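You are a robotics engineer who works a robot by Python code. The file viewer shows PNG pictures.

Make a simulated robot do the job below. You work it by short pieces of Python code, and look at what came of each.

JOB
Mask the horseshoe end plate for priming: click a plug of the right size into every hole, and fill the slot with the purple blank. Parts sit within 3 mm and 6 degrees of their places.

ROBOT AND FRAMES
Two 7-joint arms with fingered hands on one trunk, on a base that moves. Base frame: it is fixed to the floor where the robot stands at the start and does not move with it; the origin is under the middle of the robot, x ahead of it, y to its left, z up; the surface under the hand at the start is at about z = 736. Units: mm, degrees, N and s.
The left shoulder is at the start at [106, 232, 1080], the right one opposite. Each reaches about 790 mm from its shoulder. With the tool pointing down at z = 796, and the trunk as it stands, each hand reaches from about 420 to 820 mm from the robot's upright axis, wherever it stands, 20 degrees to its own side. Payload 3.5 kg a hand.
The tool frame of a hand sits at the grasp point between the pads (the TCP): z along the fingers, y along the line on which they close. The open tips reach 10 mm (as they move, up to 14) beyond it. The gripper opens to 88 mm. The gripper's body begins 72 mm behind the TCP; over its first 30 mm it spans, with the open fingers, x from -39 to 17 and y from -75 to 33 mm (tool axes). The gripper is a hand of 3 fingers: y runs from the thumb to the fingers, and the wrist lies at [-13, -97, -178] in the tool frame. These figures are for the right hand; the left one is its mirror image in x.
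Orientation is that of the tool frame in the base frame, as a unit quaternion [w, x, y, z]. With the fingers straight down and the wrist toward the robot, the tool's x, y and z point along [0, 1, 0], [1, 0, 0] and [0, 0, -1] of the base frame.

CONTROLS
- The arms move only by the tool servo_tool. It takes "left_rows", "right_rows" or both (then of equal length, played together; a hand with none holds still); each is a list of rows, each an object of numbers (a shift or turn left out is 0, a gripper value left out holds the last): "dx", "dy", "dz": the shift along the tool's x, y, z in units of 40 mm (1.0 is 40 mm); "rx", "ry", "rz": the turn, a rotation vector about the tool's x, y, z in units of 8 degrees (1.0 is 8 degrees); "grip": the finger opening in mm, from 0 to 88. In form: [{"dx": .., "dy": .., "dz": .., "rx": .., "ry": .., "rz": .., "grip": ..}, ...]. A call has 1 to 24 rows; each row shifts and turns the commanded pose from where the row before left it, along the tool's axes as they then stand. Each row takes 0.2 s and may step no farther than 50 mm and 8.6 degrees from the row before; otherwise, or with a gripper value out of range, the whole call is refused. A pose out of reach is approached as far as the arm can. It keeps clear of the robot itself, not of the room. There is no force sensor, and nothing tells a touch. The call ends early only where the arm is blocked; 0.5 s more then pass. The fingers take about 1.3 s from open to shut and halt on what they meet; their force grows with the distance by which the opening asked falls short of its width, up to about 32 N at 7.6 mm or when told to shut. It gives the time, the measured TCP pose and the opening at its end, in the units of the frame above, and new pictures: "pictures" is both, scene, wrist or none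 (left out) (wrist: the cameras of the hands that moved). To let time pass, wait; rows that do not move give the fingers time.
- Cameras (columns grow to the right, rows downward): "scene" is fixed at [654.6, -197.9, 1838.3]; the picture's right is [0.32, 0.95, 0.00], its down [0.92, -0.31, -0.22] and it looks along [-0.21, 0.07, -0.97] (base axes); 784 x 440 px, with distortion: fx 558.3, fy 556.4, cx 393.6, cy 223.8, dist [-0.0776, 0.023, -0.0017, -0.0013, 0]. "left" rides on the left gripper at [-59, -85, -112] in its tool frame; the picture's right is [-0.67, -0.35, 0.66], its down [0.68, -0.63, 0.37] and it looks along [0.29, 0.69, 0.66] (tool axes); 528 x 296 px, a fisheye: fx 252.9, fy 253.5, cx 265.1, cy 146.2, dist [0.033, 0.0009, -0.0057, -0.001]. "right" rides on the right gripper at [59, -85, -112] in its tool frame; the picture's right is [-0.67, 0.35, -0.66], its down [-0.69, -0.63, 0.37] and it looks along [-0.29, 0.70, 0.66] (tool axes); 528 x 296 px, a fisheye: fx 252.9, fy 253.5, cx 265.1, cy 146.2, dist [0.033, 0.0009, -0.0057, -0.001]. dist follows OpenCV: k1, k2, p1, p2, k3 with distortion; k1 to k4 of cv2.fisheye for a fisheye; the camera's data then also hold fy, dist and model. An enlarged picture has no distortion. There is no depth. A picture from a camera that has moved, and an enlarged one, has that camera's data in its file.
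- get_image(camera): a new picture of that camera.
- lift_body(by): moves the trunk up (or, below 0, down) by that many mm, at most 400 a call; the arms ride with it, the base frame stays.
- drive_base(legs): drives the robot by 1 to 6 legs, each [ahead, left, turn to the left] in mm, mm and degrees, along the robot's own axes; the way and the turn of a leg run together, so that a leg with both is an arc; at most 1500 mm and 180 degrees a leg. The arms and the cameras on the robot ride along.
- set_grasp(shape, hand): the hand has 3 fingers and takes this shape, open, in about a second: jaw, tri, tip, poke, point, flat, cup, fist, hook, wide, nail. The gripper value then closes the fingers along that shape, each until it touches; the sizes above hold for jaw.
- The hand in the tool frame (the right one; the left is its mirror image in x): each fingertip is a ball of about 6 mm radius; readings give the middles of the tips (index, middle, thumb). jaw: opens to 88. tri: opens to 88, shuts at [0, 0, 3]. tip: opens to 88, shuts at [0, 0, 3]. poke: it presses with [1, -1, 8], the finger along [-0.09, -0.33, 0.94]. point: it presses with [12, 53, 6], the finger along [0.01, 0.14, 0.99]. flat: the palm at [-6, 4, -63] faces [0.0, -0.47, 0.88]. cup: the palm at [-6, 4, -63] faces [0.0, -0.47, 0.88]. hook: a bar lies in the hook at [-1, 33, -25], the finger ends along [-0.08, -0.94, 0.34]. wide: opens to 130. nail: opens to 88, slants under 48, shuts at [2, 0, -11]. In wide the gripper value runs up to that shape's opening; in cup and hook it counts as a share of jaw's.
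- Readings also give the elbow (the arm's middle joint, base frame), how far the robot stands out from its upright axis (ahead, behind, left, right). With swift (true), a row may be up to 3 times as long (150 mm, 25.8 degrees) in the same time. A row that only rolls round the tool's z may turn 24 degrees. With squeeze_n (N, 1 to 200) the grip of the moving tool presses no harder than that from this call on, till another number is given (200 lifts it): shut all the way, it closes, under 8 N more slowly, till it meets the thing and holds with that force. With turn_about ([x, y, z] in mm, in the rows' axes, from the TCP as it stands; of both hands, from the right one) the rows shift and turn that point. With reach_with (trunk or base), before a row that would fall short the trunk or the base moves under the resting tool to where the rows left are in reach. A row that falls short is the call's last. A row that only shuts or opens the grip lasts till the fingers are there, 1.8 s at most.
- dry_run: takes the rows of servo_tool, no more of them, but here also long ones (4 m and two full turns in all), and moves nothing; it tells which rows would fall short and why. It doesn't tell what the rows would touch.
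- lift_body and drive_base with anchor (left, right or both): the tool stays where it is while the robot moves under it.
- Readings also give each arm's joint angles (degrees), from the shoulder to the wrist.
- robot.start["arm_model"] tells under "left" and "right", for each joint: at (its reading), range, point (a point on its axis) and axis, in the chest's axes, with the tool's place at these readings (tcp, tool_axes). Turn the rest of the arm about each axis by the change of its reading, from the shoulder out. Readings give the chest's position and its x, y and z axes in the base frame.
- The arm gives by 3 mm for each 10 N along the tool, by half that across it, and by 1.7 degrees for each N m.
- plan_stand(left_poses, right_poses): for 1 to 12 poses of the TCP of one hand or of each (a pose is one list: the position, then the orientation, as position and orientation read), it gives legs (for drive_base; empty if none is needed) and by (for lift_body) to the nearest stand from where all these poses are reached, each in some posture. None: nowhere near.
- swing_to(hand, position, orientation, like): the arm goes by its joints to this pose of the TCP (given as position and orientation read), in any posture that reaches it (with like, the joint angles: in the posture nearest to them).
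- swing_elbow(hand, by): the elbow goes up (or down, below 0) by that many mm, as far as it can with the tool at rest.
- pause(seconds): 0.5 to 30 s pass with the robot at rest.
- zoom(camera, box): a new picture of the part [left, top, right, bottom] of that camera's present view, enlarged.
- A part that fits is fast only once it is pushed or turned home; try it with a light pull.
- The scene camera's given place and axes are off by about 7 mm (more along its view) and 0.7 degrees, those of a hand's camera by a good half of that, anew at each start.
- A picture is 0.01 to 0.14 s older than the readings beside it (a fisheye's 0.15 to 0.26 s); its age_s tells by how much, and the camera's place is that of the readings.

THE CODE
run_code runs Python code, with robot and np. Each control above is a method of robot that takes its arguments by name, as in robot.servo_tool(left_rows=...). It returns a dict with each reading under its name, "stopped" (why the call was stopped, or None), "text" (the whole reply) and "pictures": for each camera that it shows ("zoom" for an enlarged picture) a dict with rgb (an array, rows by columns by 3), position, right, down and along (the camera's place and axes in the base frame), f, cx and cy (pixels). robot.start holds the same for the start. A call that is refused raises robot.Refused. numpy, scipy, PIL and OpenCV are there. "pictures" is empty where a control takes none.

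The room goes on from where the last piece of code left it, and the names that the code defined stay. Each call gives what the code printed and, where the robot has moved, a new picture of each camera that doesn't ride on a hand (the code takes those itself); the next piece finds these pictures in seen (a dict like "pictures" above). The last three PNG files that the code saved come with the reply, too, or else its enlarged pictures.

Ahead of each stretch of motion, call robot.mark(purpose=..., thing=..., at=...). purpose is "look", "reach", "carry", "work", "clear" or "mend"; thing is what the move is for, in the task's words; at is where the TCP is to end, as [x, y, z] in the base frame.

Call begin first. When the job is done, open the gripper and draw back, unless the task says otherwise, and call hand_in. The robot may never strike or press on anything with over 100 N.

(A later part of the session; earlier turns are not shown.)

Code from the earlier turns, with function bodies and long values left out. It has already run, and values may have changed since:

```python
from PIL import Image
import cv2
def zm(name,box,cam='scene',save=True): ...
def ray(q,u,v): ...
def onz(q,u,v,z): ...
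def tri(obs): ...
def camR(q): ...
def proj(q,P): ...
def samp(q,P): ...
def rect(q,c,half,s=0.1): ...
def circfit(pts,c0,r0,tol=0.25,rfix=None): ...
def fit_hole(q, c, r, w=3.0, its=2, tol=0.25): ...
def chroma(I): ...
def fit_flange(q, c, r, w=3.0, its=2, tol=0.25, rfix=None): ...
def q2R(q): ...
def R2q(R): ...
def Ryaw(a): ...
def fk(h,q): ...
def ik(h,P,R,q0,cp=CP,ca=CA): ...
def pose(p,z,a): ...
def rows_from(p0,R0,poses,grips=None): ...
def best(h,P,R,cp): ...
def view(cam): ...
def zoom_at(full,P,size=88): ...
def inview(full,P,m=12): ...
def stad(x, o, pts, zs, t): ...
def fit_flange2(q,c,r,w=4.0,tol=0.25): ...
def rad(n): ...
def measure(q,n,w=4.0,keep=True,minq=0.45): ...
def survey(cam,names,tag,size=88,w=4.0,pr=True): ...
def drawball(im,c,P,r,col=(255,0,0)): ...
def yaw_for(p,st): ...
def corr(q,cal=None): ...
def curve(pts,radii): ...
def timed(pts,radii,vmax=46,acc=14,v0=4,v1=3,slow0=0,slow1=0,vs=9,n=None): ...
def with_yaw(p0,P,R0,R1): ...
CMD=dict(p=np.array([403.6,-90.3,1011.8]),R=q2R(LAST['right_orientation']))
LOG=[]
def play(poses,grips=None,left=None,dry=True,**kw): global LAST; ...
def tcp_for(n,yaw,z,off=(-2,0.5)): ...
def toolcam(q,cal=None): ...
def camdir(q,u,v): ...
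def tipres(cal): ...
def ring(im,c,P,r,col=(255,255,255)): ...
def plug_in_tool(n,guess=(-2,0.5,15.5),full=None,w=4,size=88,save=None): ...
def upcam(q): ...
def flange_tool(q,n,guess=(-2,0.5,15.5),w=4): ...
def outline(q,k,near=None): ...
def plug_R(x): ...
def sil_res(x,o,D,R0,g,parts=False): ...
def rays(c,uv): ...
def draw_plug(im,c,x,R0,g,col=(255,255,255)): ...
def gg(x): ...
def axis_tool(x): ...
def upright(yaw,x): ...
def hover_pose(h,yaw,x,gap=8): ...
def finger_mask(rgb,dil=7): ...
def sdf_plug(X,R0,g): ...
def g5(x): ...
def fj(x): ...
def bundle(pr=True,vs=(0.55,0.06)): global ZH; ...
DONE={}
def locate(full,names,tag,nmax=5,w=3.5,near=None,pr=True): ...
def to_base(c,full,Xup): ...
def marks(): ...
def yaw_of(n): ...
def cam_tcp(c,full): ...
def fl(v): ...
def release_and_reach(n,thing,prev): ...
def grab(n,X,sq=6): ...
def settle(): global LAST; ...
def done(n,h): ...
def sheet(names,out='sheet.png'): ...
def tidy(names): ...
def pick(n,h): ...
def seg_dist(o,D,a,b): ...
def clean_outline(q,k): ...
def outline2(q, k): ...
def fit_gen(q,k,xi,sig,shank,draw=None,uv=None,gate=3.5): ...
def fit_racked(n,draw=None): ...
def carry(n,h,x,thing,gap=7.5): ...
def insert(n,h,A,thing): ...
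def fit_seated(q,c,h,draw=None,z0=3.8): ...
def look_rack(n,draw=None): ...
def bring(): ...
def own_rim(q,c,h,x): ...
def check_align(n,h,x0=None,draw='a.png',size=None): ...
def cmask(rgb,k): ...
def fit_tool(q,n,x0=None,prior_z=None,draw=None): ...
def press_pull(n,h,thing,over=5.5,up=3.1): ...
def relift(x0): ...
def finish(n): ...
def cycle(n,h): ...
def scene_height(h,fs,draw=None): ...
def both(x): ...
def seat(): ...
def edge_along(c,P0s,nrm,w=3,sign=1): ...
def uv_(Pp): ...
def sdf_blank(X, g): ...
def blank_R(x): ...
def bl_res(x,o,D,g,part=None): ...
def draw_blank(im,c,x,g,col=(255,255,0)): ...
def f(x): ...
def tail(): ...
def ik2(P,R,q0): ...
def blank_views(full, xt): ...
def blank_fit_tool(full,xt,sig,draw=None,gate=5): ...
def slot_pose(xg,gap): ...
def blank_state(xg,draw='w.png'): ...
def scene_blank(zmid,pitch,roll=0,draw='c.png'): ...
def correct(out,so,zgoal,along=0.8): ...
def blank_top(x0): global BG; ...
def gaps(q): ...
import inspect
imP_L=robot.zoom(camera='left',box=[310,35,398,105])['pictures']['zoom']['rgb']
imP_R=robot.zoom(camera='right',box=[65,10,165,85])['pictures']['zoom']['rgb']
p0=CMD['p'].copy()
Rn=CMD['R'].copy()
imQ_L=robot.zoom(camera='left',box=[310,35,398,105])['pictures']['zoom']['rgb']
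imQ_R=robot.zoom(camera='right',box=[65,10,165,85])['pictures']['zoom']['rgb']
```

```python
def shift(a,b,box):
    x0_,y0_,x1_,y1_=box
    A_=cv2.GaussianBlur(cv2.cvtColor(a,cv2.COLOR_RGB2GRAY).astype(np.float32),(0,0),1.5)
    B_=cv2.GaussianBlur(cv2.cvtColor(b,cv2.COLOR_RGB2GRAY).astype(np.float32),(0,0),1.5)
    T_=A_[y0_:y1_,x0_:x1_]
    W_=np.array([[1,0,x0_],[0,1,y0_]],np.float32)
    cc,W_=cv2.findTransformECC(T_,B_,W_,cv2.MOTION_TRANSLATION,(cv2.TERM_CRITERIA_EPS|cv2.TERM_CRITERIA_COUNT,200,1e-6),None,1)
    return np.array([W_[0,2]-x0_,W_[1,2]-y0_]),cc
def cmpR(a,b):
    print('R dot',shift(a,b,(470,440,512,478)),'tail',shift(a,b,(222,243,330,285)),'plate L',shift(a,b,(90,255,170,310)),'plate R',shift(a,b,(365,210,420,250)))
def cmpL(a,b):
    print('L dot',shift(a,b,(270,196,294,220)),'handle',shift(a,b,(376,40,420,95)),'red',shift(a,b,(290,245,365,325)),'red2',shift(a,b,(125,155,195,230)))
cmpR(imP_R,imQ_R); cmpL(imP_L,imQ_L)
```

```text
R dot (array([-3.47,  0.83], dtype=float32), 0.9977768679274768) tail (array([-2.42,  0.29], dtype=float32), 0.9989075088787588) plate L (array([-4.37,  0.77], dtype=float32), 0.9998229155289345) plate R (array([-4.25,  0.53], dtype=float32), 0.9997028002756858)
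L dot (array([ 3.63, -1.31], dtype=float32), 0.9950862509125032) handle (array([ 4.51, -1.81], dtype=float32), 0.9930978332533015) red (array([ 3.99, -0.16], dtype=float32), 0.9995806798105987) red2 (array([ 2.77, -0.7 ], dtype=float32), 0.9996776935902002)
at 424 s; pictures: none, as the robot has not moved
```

```python
p0=CMD['p'].copy(); Rn=CMD['R'].copy()
robot.mark(purpose='work',thing='purple blank',at=[float(p0[0]),float(p0[1]),774.0])
r=play([(np.array([p0[0],p0[1],z_]),Rn) for z_ in [775.1,775.1]])
settle()
xe_=blank_top([0.3,0.5,-11,-3.5,1,-0.5])
imS_L=robot.zoom(camera='left',box=[310,35,398,105])['pictures']['zoom']['rgb']
imS_R=robot.zoom(camera='right',box=[65,10,165,85])['pictures']['zoom']['rgb']
cmpR(imQ_R,imS_R); cmpL(imQ_L,imS_L)
Image.fromarray(np.hstack([imQ_L,imS_L])).save('a.png')
Image.fromarray(np.hstack([imQ_R,imS_R])).save('b.png')
```

```text
t 424.6 cmd [668.97 190.84 775.1 ] err [ 0.33 -0.04  0.  ] [-0.3  -0.12  0.01] open 11.7 stop None
 blank in tool [ -1.36   2.43 -10.43  -3.47   0.37  -0.77] pts 389 440
 top (along, across, over plate): {'nose': array([-1.71, -1.93,  3.06]), 'mid': array([-1.71, -2.23,  3.5 ]), 'tail': array([-1.71, -2.52,  3.94])} tcp z 774.94 -cmd [ 0.36  0.81 -0.16]
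R dot (array([ 0.35, -0.05], dtype=float32), 0.9978965935542671) tail (array([-3.93,  5.32], dtype=float32), 0.9312905257868104) plate L (array([-2.06,  6.24], dtype=float32), 0.9995913215100116) plate R (array([-2.89,  5.53], dtype=float32), 0.9993627249469711)
L dot (array([-2.08, -2.83], dtype=float32), 0.9961721297032313) handle (array([-1.02, -2.56], dtype=float32), 0.9934767797882953) red (array([-0.54, -0.16], dtype=float32), 0.9980103550958723) red2 (array([-0.61, -0.22], dtype=float32), 0.9998464650211525)
at 425 s; pictures: scene, a.png, b.png
```

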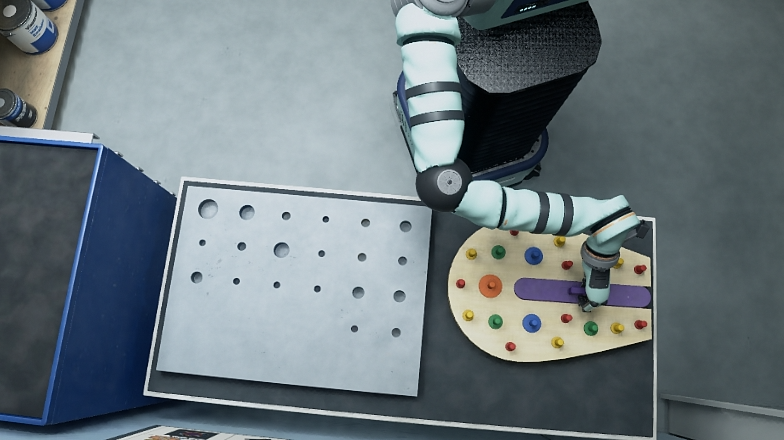

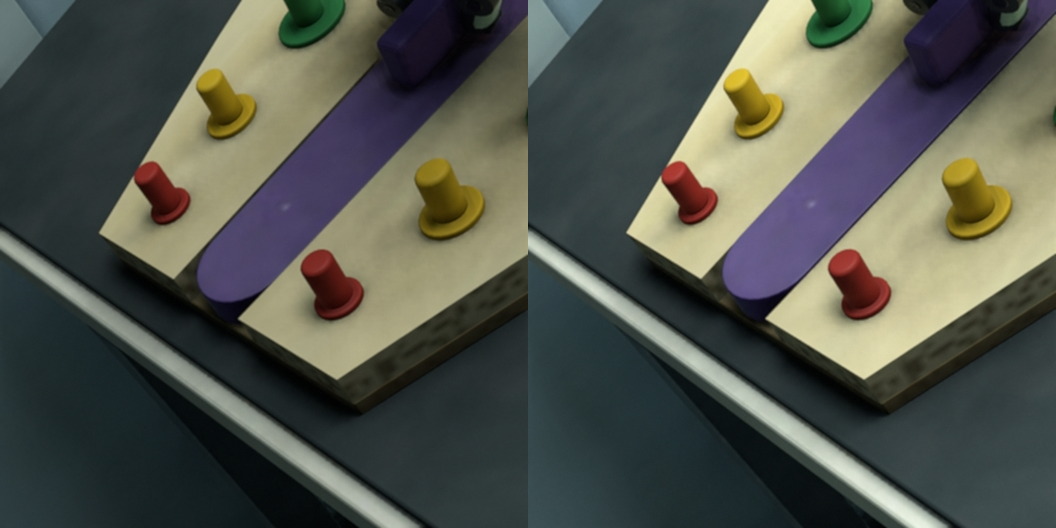

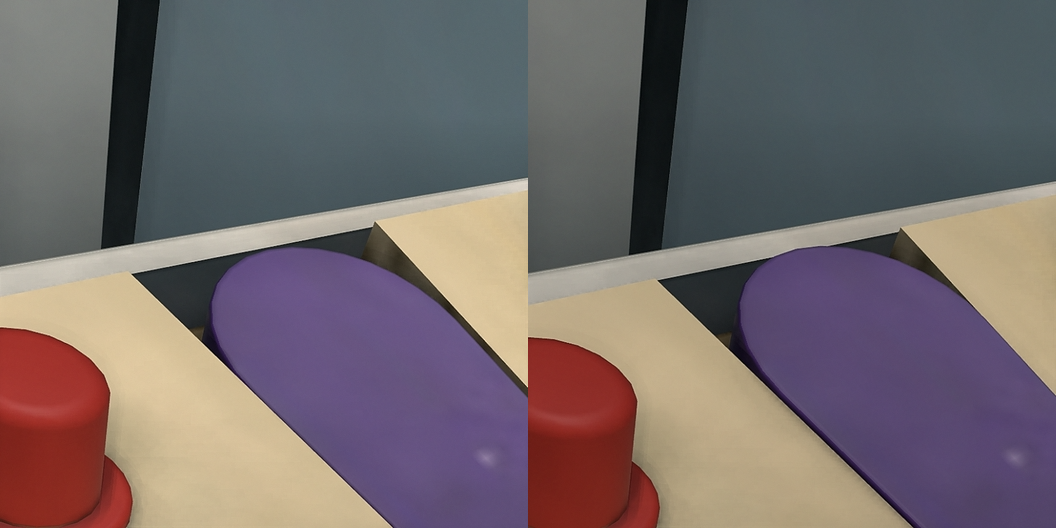

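```python
p0=CMD['p'].copy(); Rn=CMD['R'].copy()
robot.mark(purpose='work',thing='purple blank',at=[float(p0[0]),float(p0[1]),773.0])
r=play([(np.array([p0[0],p0[1],z_]),Rn) for z_ in [780,786,789.3,789.3,786,782,779]])
e_=r['right_position'][2]-CMD['p'][2]
print('lag',e_)
if e_<3:
    r=play([(np.array([p0[0],p0[1],z_]),Rn) for z_ in [775,771,766.5,762,762]])
    xf_=blank_top([0.3,0.5,-11,-3.5,1,-0.5])
    imT_L=robot.zoom(camera='left',box=[310,35,398,105])['pictures']['zoom']['rgb']
    imT_R=robot.zoom(camera='right',box=[65,10,165,85])['pictures']['zoom']['rgb']
    cmpR(imP_R,imT_R); cmpL(imP_L,imT_L)
    Image.fromarray(np.hstack([imP_L,imT_L])).save('a.png')
    Image.fromarray(np.hstack([imP_R,imT_R])).save('b.png')
z_=robot.zoom(camera='scene',box=[500,250,670,345])
Image.fromarray(z_['pictures']['zoom']['rgb']).save('c.png')
```

```text
t 426.8 cmd [668.97 190.84 779.  ] err [-0.97  0.16  1.3 ] [-0.3  -0.12  0.01] open 10.5 stop None
lag 1.2999999999999545
t 427.9 cmd [668.97 190.84 762.  ] err [-0.67 -1.64  9.6 ] [-0.1  -0.4   0.01] open 10.9 stop None
 blank in tool [ -1.1    1.62 -10.78  -3.45   1.12  -0.52] pts 387 446
 top (along, across, over plate): {'nose': array([-1.21, -0.37,  0.43]), 'mid': array([-1.21, -0.54,  0.55]), 'tail': array([-1.21, -0.72,  0.68])} tcp z 772.33 -cmd [ 1.21  0.65 10.33]
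R dot (array([-0.82,  1.09], dtype=float32), 0.9991529676234232) tail (array([-0.94, -1.05], dtype=float32), 0.9894947919337466) plate L (array([-9.73,  0.53], dtype=float32), 0.9997655215913656) plate R (array([-6.97, -0.1 ], dtype=float32), 0.9999133830634135)
L dot (array([ 0.77, -1.13], dtype=float32), 0.997444606182616) handle (array([ 1.03, -1.27], dtype=float32), 0.9957042966287024) red (array([1.68, 0.63], dtype=float32), 0.9997137987843614) red2 (array([1.11, 0.38], dtype=float32), 0.9998146136164513)
at 428 s; pictures: scene, a.png, b.png, c.png
```

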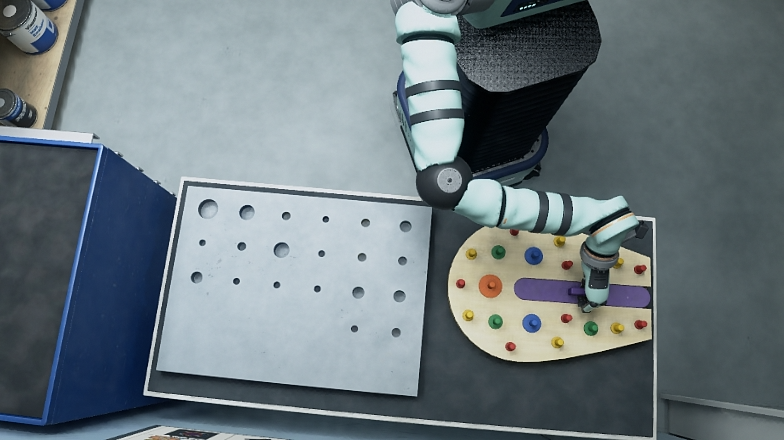

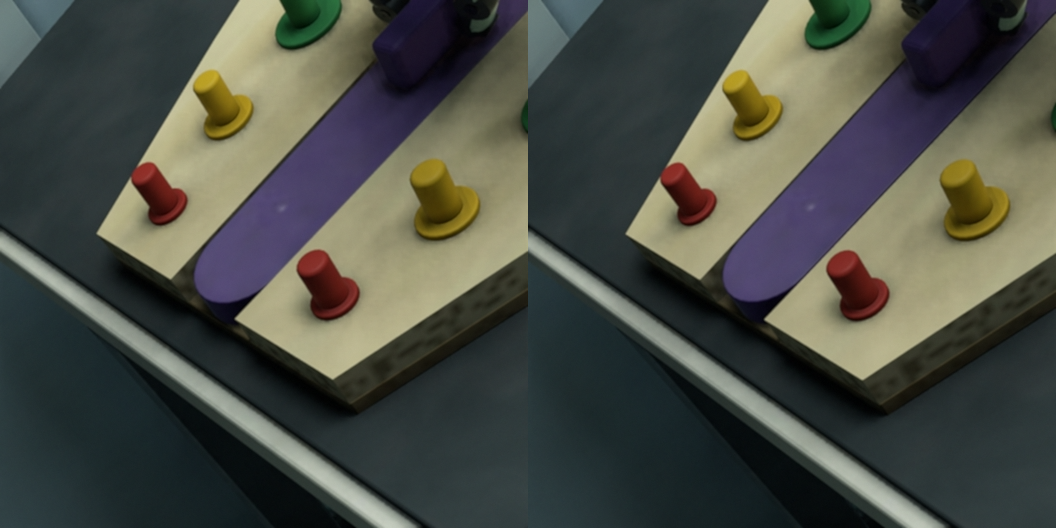

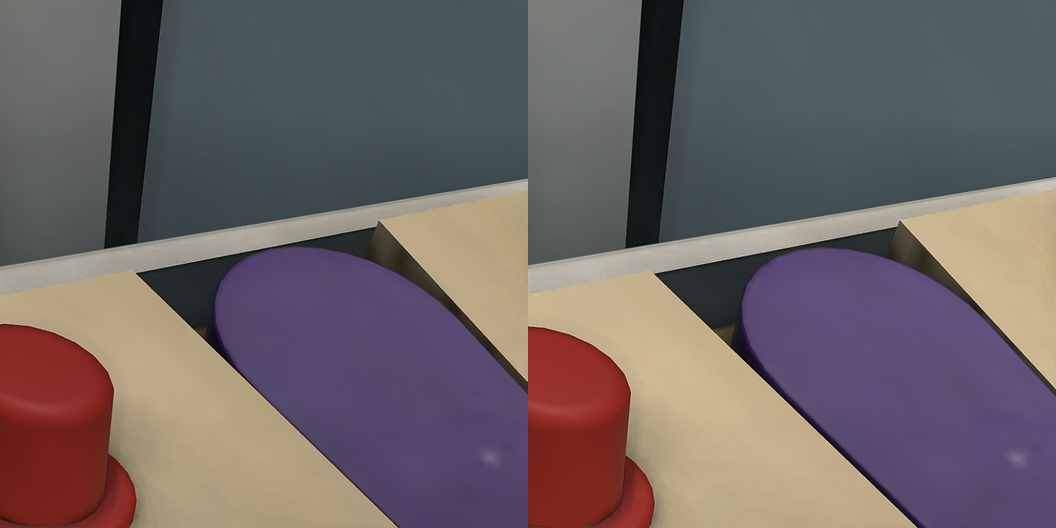

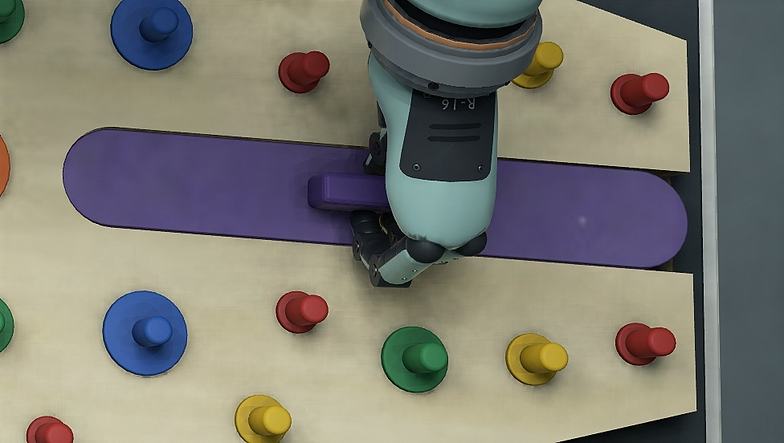

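```python
p0=CMD['p'].copy(); Rn=CMD['R'].copy()
end=np.array([490,60,905.])
robot.mark(purpose='clear',thing='purple blank',at=[float(a_) for a_ in end])
r=play([(np.array([p0[0],p0[1],z_]),Rn) for z_ in [767,771,771]],grips=[0,0,32])
print(r['right_opening'],r['right_fingertips'])
if r['right_opening']>26:
    P_=[[p0[0],p0[1],779],[p0[0],p0[1],797],[p0[0]-2,p0[1]-1.5,825],[p0[0]-15,p0[1]-11,857],[p0[0]-42,p0[1]-31,882],[p0[0]-77,p0[1]-56,896],[p0[0]-113,p0[1]-83,902],[p0[0]-146,p0[1]-107,905],[p0[0]-169,p0[1]-123,905],list(end)]
    r=play([(np.array(a_,float),Rn) for a_ in P_],grips=[32,32,40,52,64,76,88,88,88,88])
    print(r['right_position'],r['right_opening'],r['stopped'])
```

```text
t 430.0 cmd [668.97 190.84 771.  ] err [-0.27 -0.94  2.3 ] [-0.2  -0.05  0.01] open 34.5 stop None
34.5 [[4.9, 22.2, 2.8], [-8.8, 22.6, 4.2], [-0.9, -26.3, 2.6]]
t 432.5 cmd [490.  60. 905.] err [-1.2  0.   0. ] [-0.02  0.08  0.01] open 82.2 stop None
[488.8, 60.0, 905.0] 82.2 None
at 432 s; pictures: scene
```

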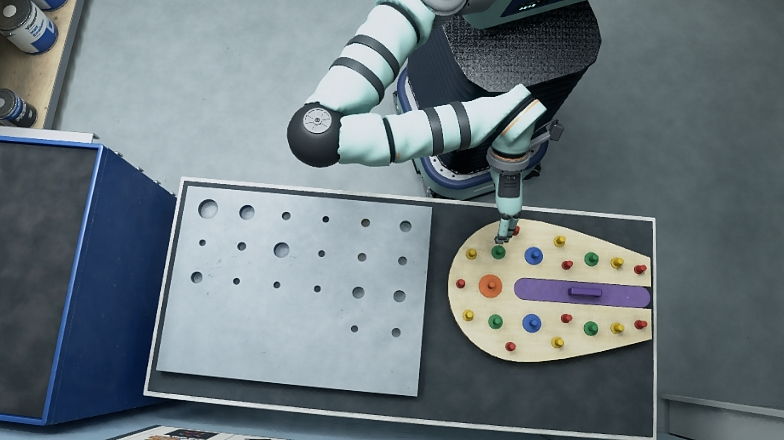

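```python
z_=robot.zoom(camera='scene',box=[425,210,675,370])
Image.fromarray(z_['pictures']['zoom']['rgb']).save('a.png')
z_=robot.zoom(camera='scene',box=[505,255,660,335])
Image.fromarray(z_['pictures']['zoom']['rgb']).save('b.png')
fr=robot.get_image(camera='right')['pictures']['right']
Image.fromarray(fr['rgb']).resize((1056,592),Image.LANCZOS).save('c.png')
print(DONE)
fs=view('scene')
for h in (DONE.keys() if isinstance(DONE,dict) else DONE):
    try:
        print(h, scene_height(h,fs))
    except Exception as ex:
        print(h,'err',ex)
```

```text
{'O': 'o', 'B1': 'b1', 'B2': 'b2', 'G2': 'g4', 'G1': 'g3', 'G4': 'g2', 'G3': 'g1', 'Y4': 'y2', 'Y6': 'y1', 'Y5': 'y4', 'Y3': 'y3', 'Y1': 'y5', 'Y2': 'y6', 'R3': 'r2', 'R6': 'r1', 'R5': 'r3', 'R4': 'r4', 'R2': 'r5', 'R1': 'r6', 'R0': 'r7'}
O (array([ 0.76, -0.53]), -3.414474314272722, -0.5915762965527834, 250, 288)
B1 (array([ 0.6 , -0.61]), -2.4129796709472977, -0.41181363803293186, 218, 221)
B2 (array([ 0.71, -0.28]), -0.7805621055804723, -0.7331053126436187, 219, 228)
G2 (array([ 0.85, -0.39]), -1.9357391034004434, -0.8618180398793169, 176, 176)
G1 (array([ 0.67, -0.65]), -3.3199536825803166, -0.33624004658728956, 172, 172)
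G4 (array([ 0.53, -0.29]), -0.5074437044359951, -0.5774601960075446, 175, 175)
G3 (array([ 0.46, -0.6 ]), -1.6104689545085933, -0.3924038679708135, 173, 173)
Y4 (array([ 0.59, -0.31]), -0.5157846286273661, -0.6514508910779037, 121, 140)
Y6 (array([ 0.4 , -0.39]), -0.7396544193418616, -0.47872668209719754, 137, 148)
Y5 (array([ 0.39, -0.43]), -1.0192029648465124, -0.3630770786959842, 132, 148)
Y3 (array([ 0.53, -0.73]), -2.3154592887961676, -0.32153819686169127, 127, 143)
Y1 (array([ 0.85, -0.56]), -4.091577445110825, -0.410305960369483, 126, 136)
Y2 (array([ 0.84, -0.39]), -3.402568058281104, -0.7823340986798556, 118, 272)
R3 (array([ 0.53, -0.6 ]), -1.901641620040765, -0.4449860851786847, 128, 128)
R6 (array([ 0.51, -0.35]), -0.5250757749560637, -0.5700788996309378, 139, 139)
R5 (array([ 0.34, -0.46]), -0.9722847507339967, -0.3386279976099831, 137, 137)
R4 (array([ 0.6 , -0.39]), -0.9786587846949335, -0.6420720508797345, 127, 127)
R2 (array([ 0.8 , -0.41]), -0.8881937637931403, -0.8837720573226119, 118, 118)
R1 (array([ 0.62, -0.71]), -2.908843212261508, -0.24603855886387052, 66, 75)
R0 (array([ 0.87, -0.62]), -5.4897676776051645, -0.49267855004772, 116, 116)
at 432 s; pictures: a.png, b.png, c.png
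```

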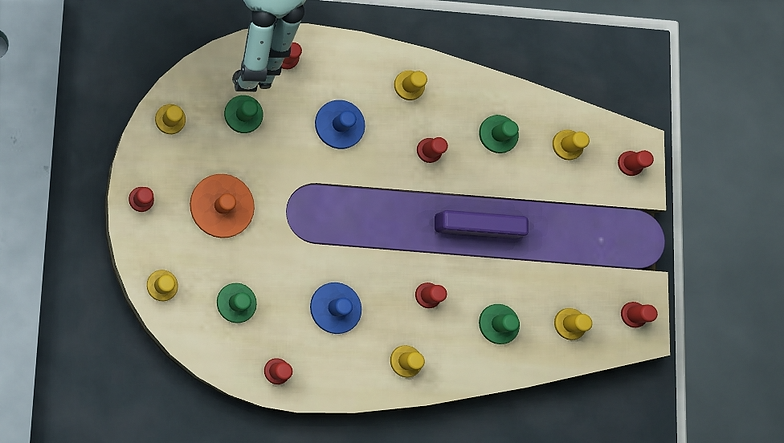

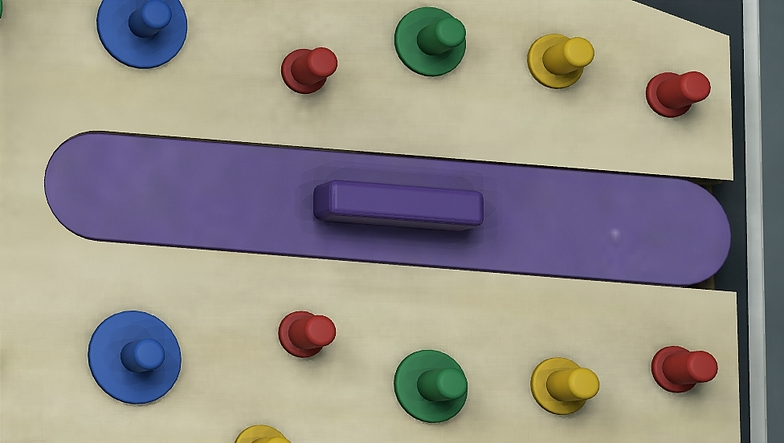

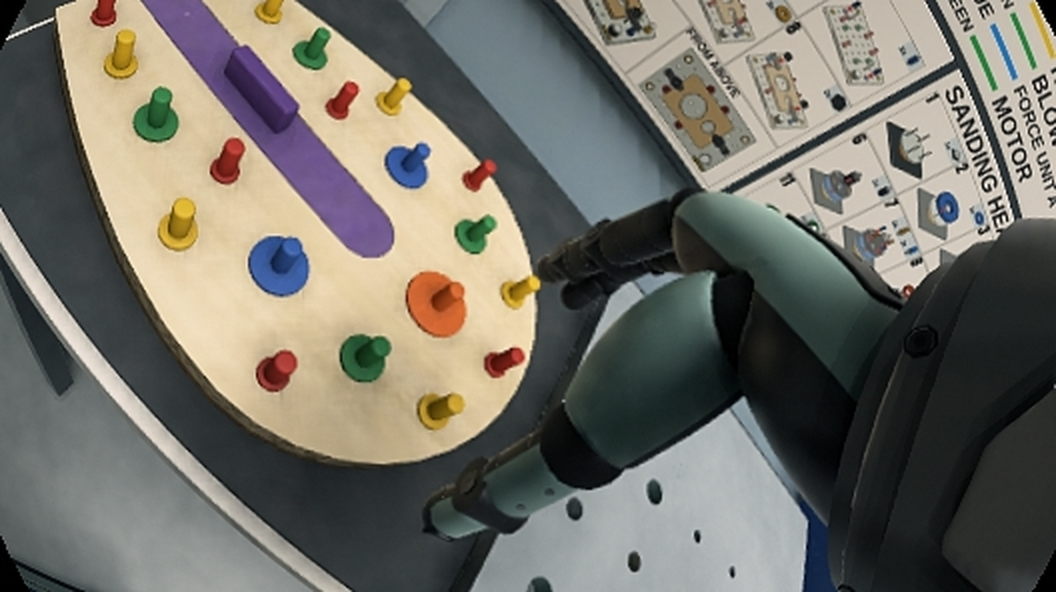

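Request:
hand_in()

```text
Handed in.
```

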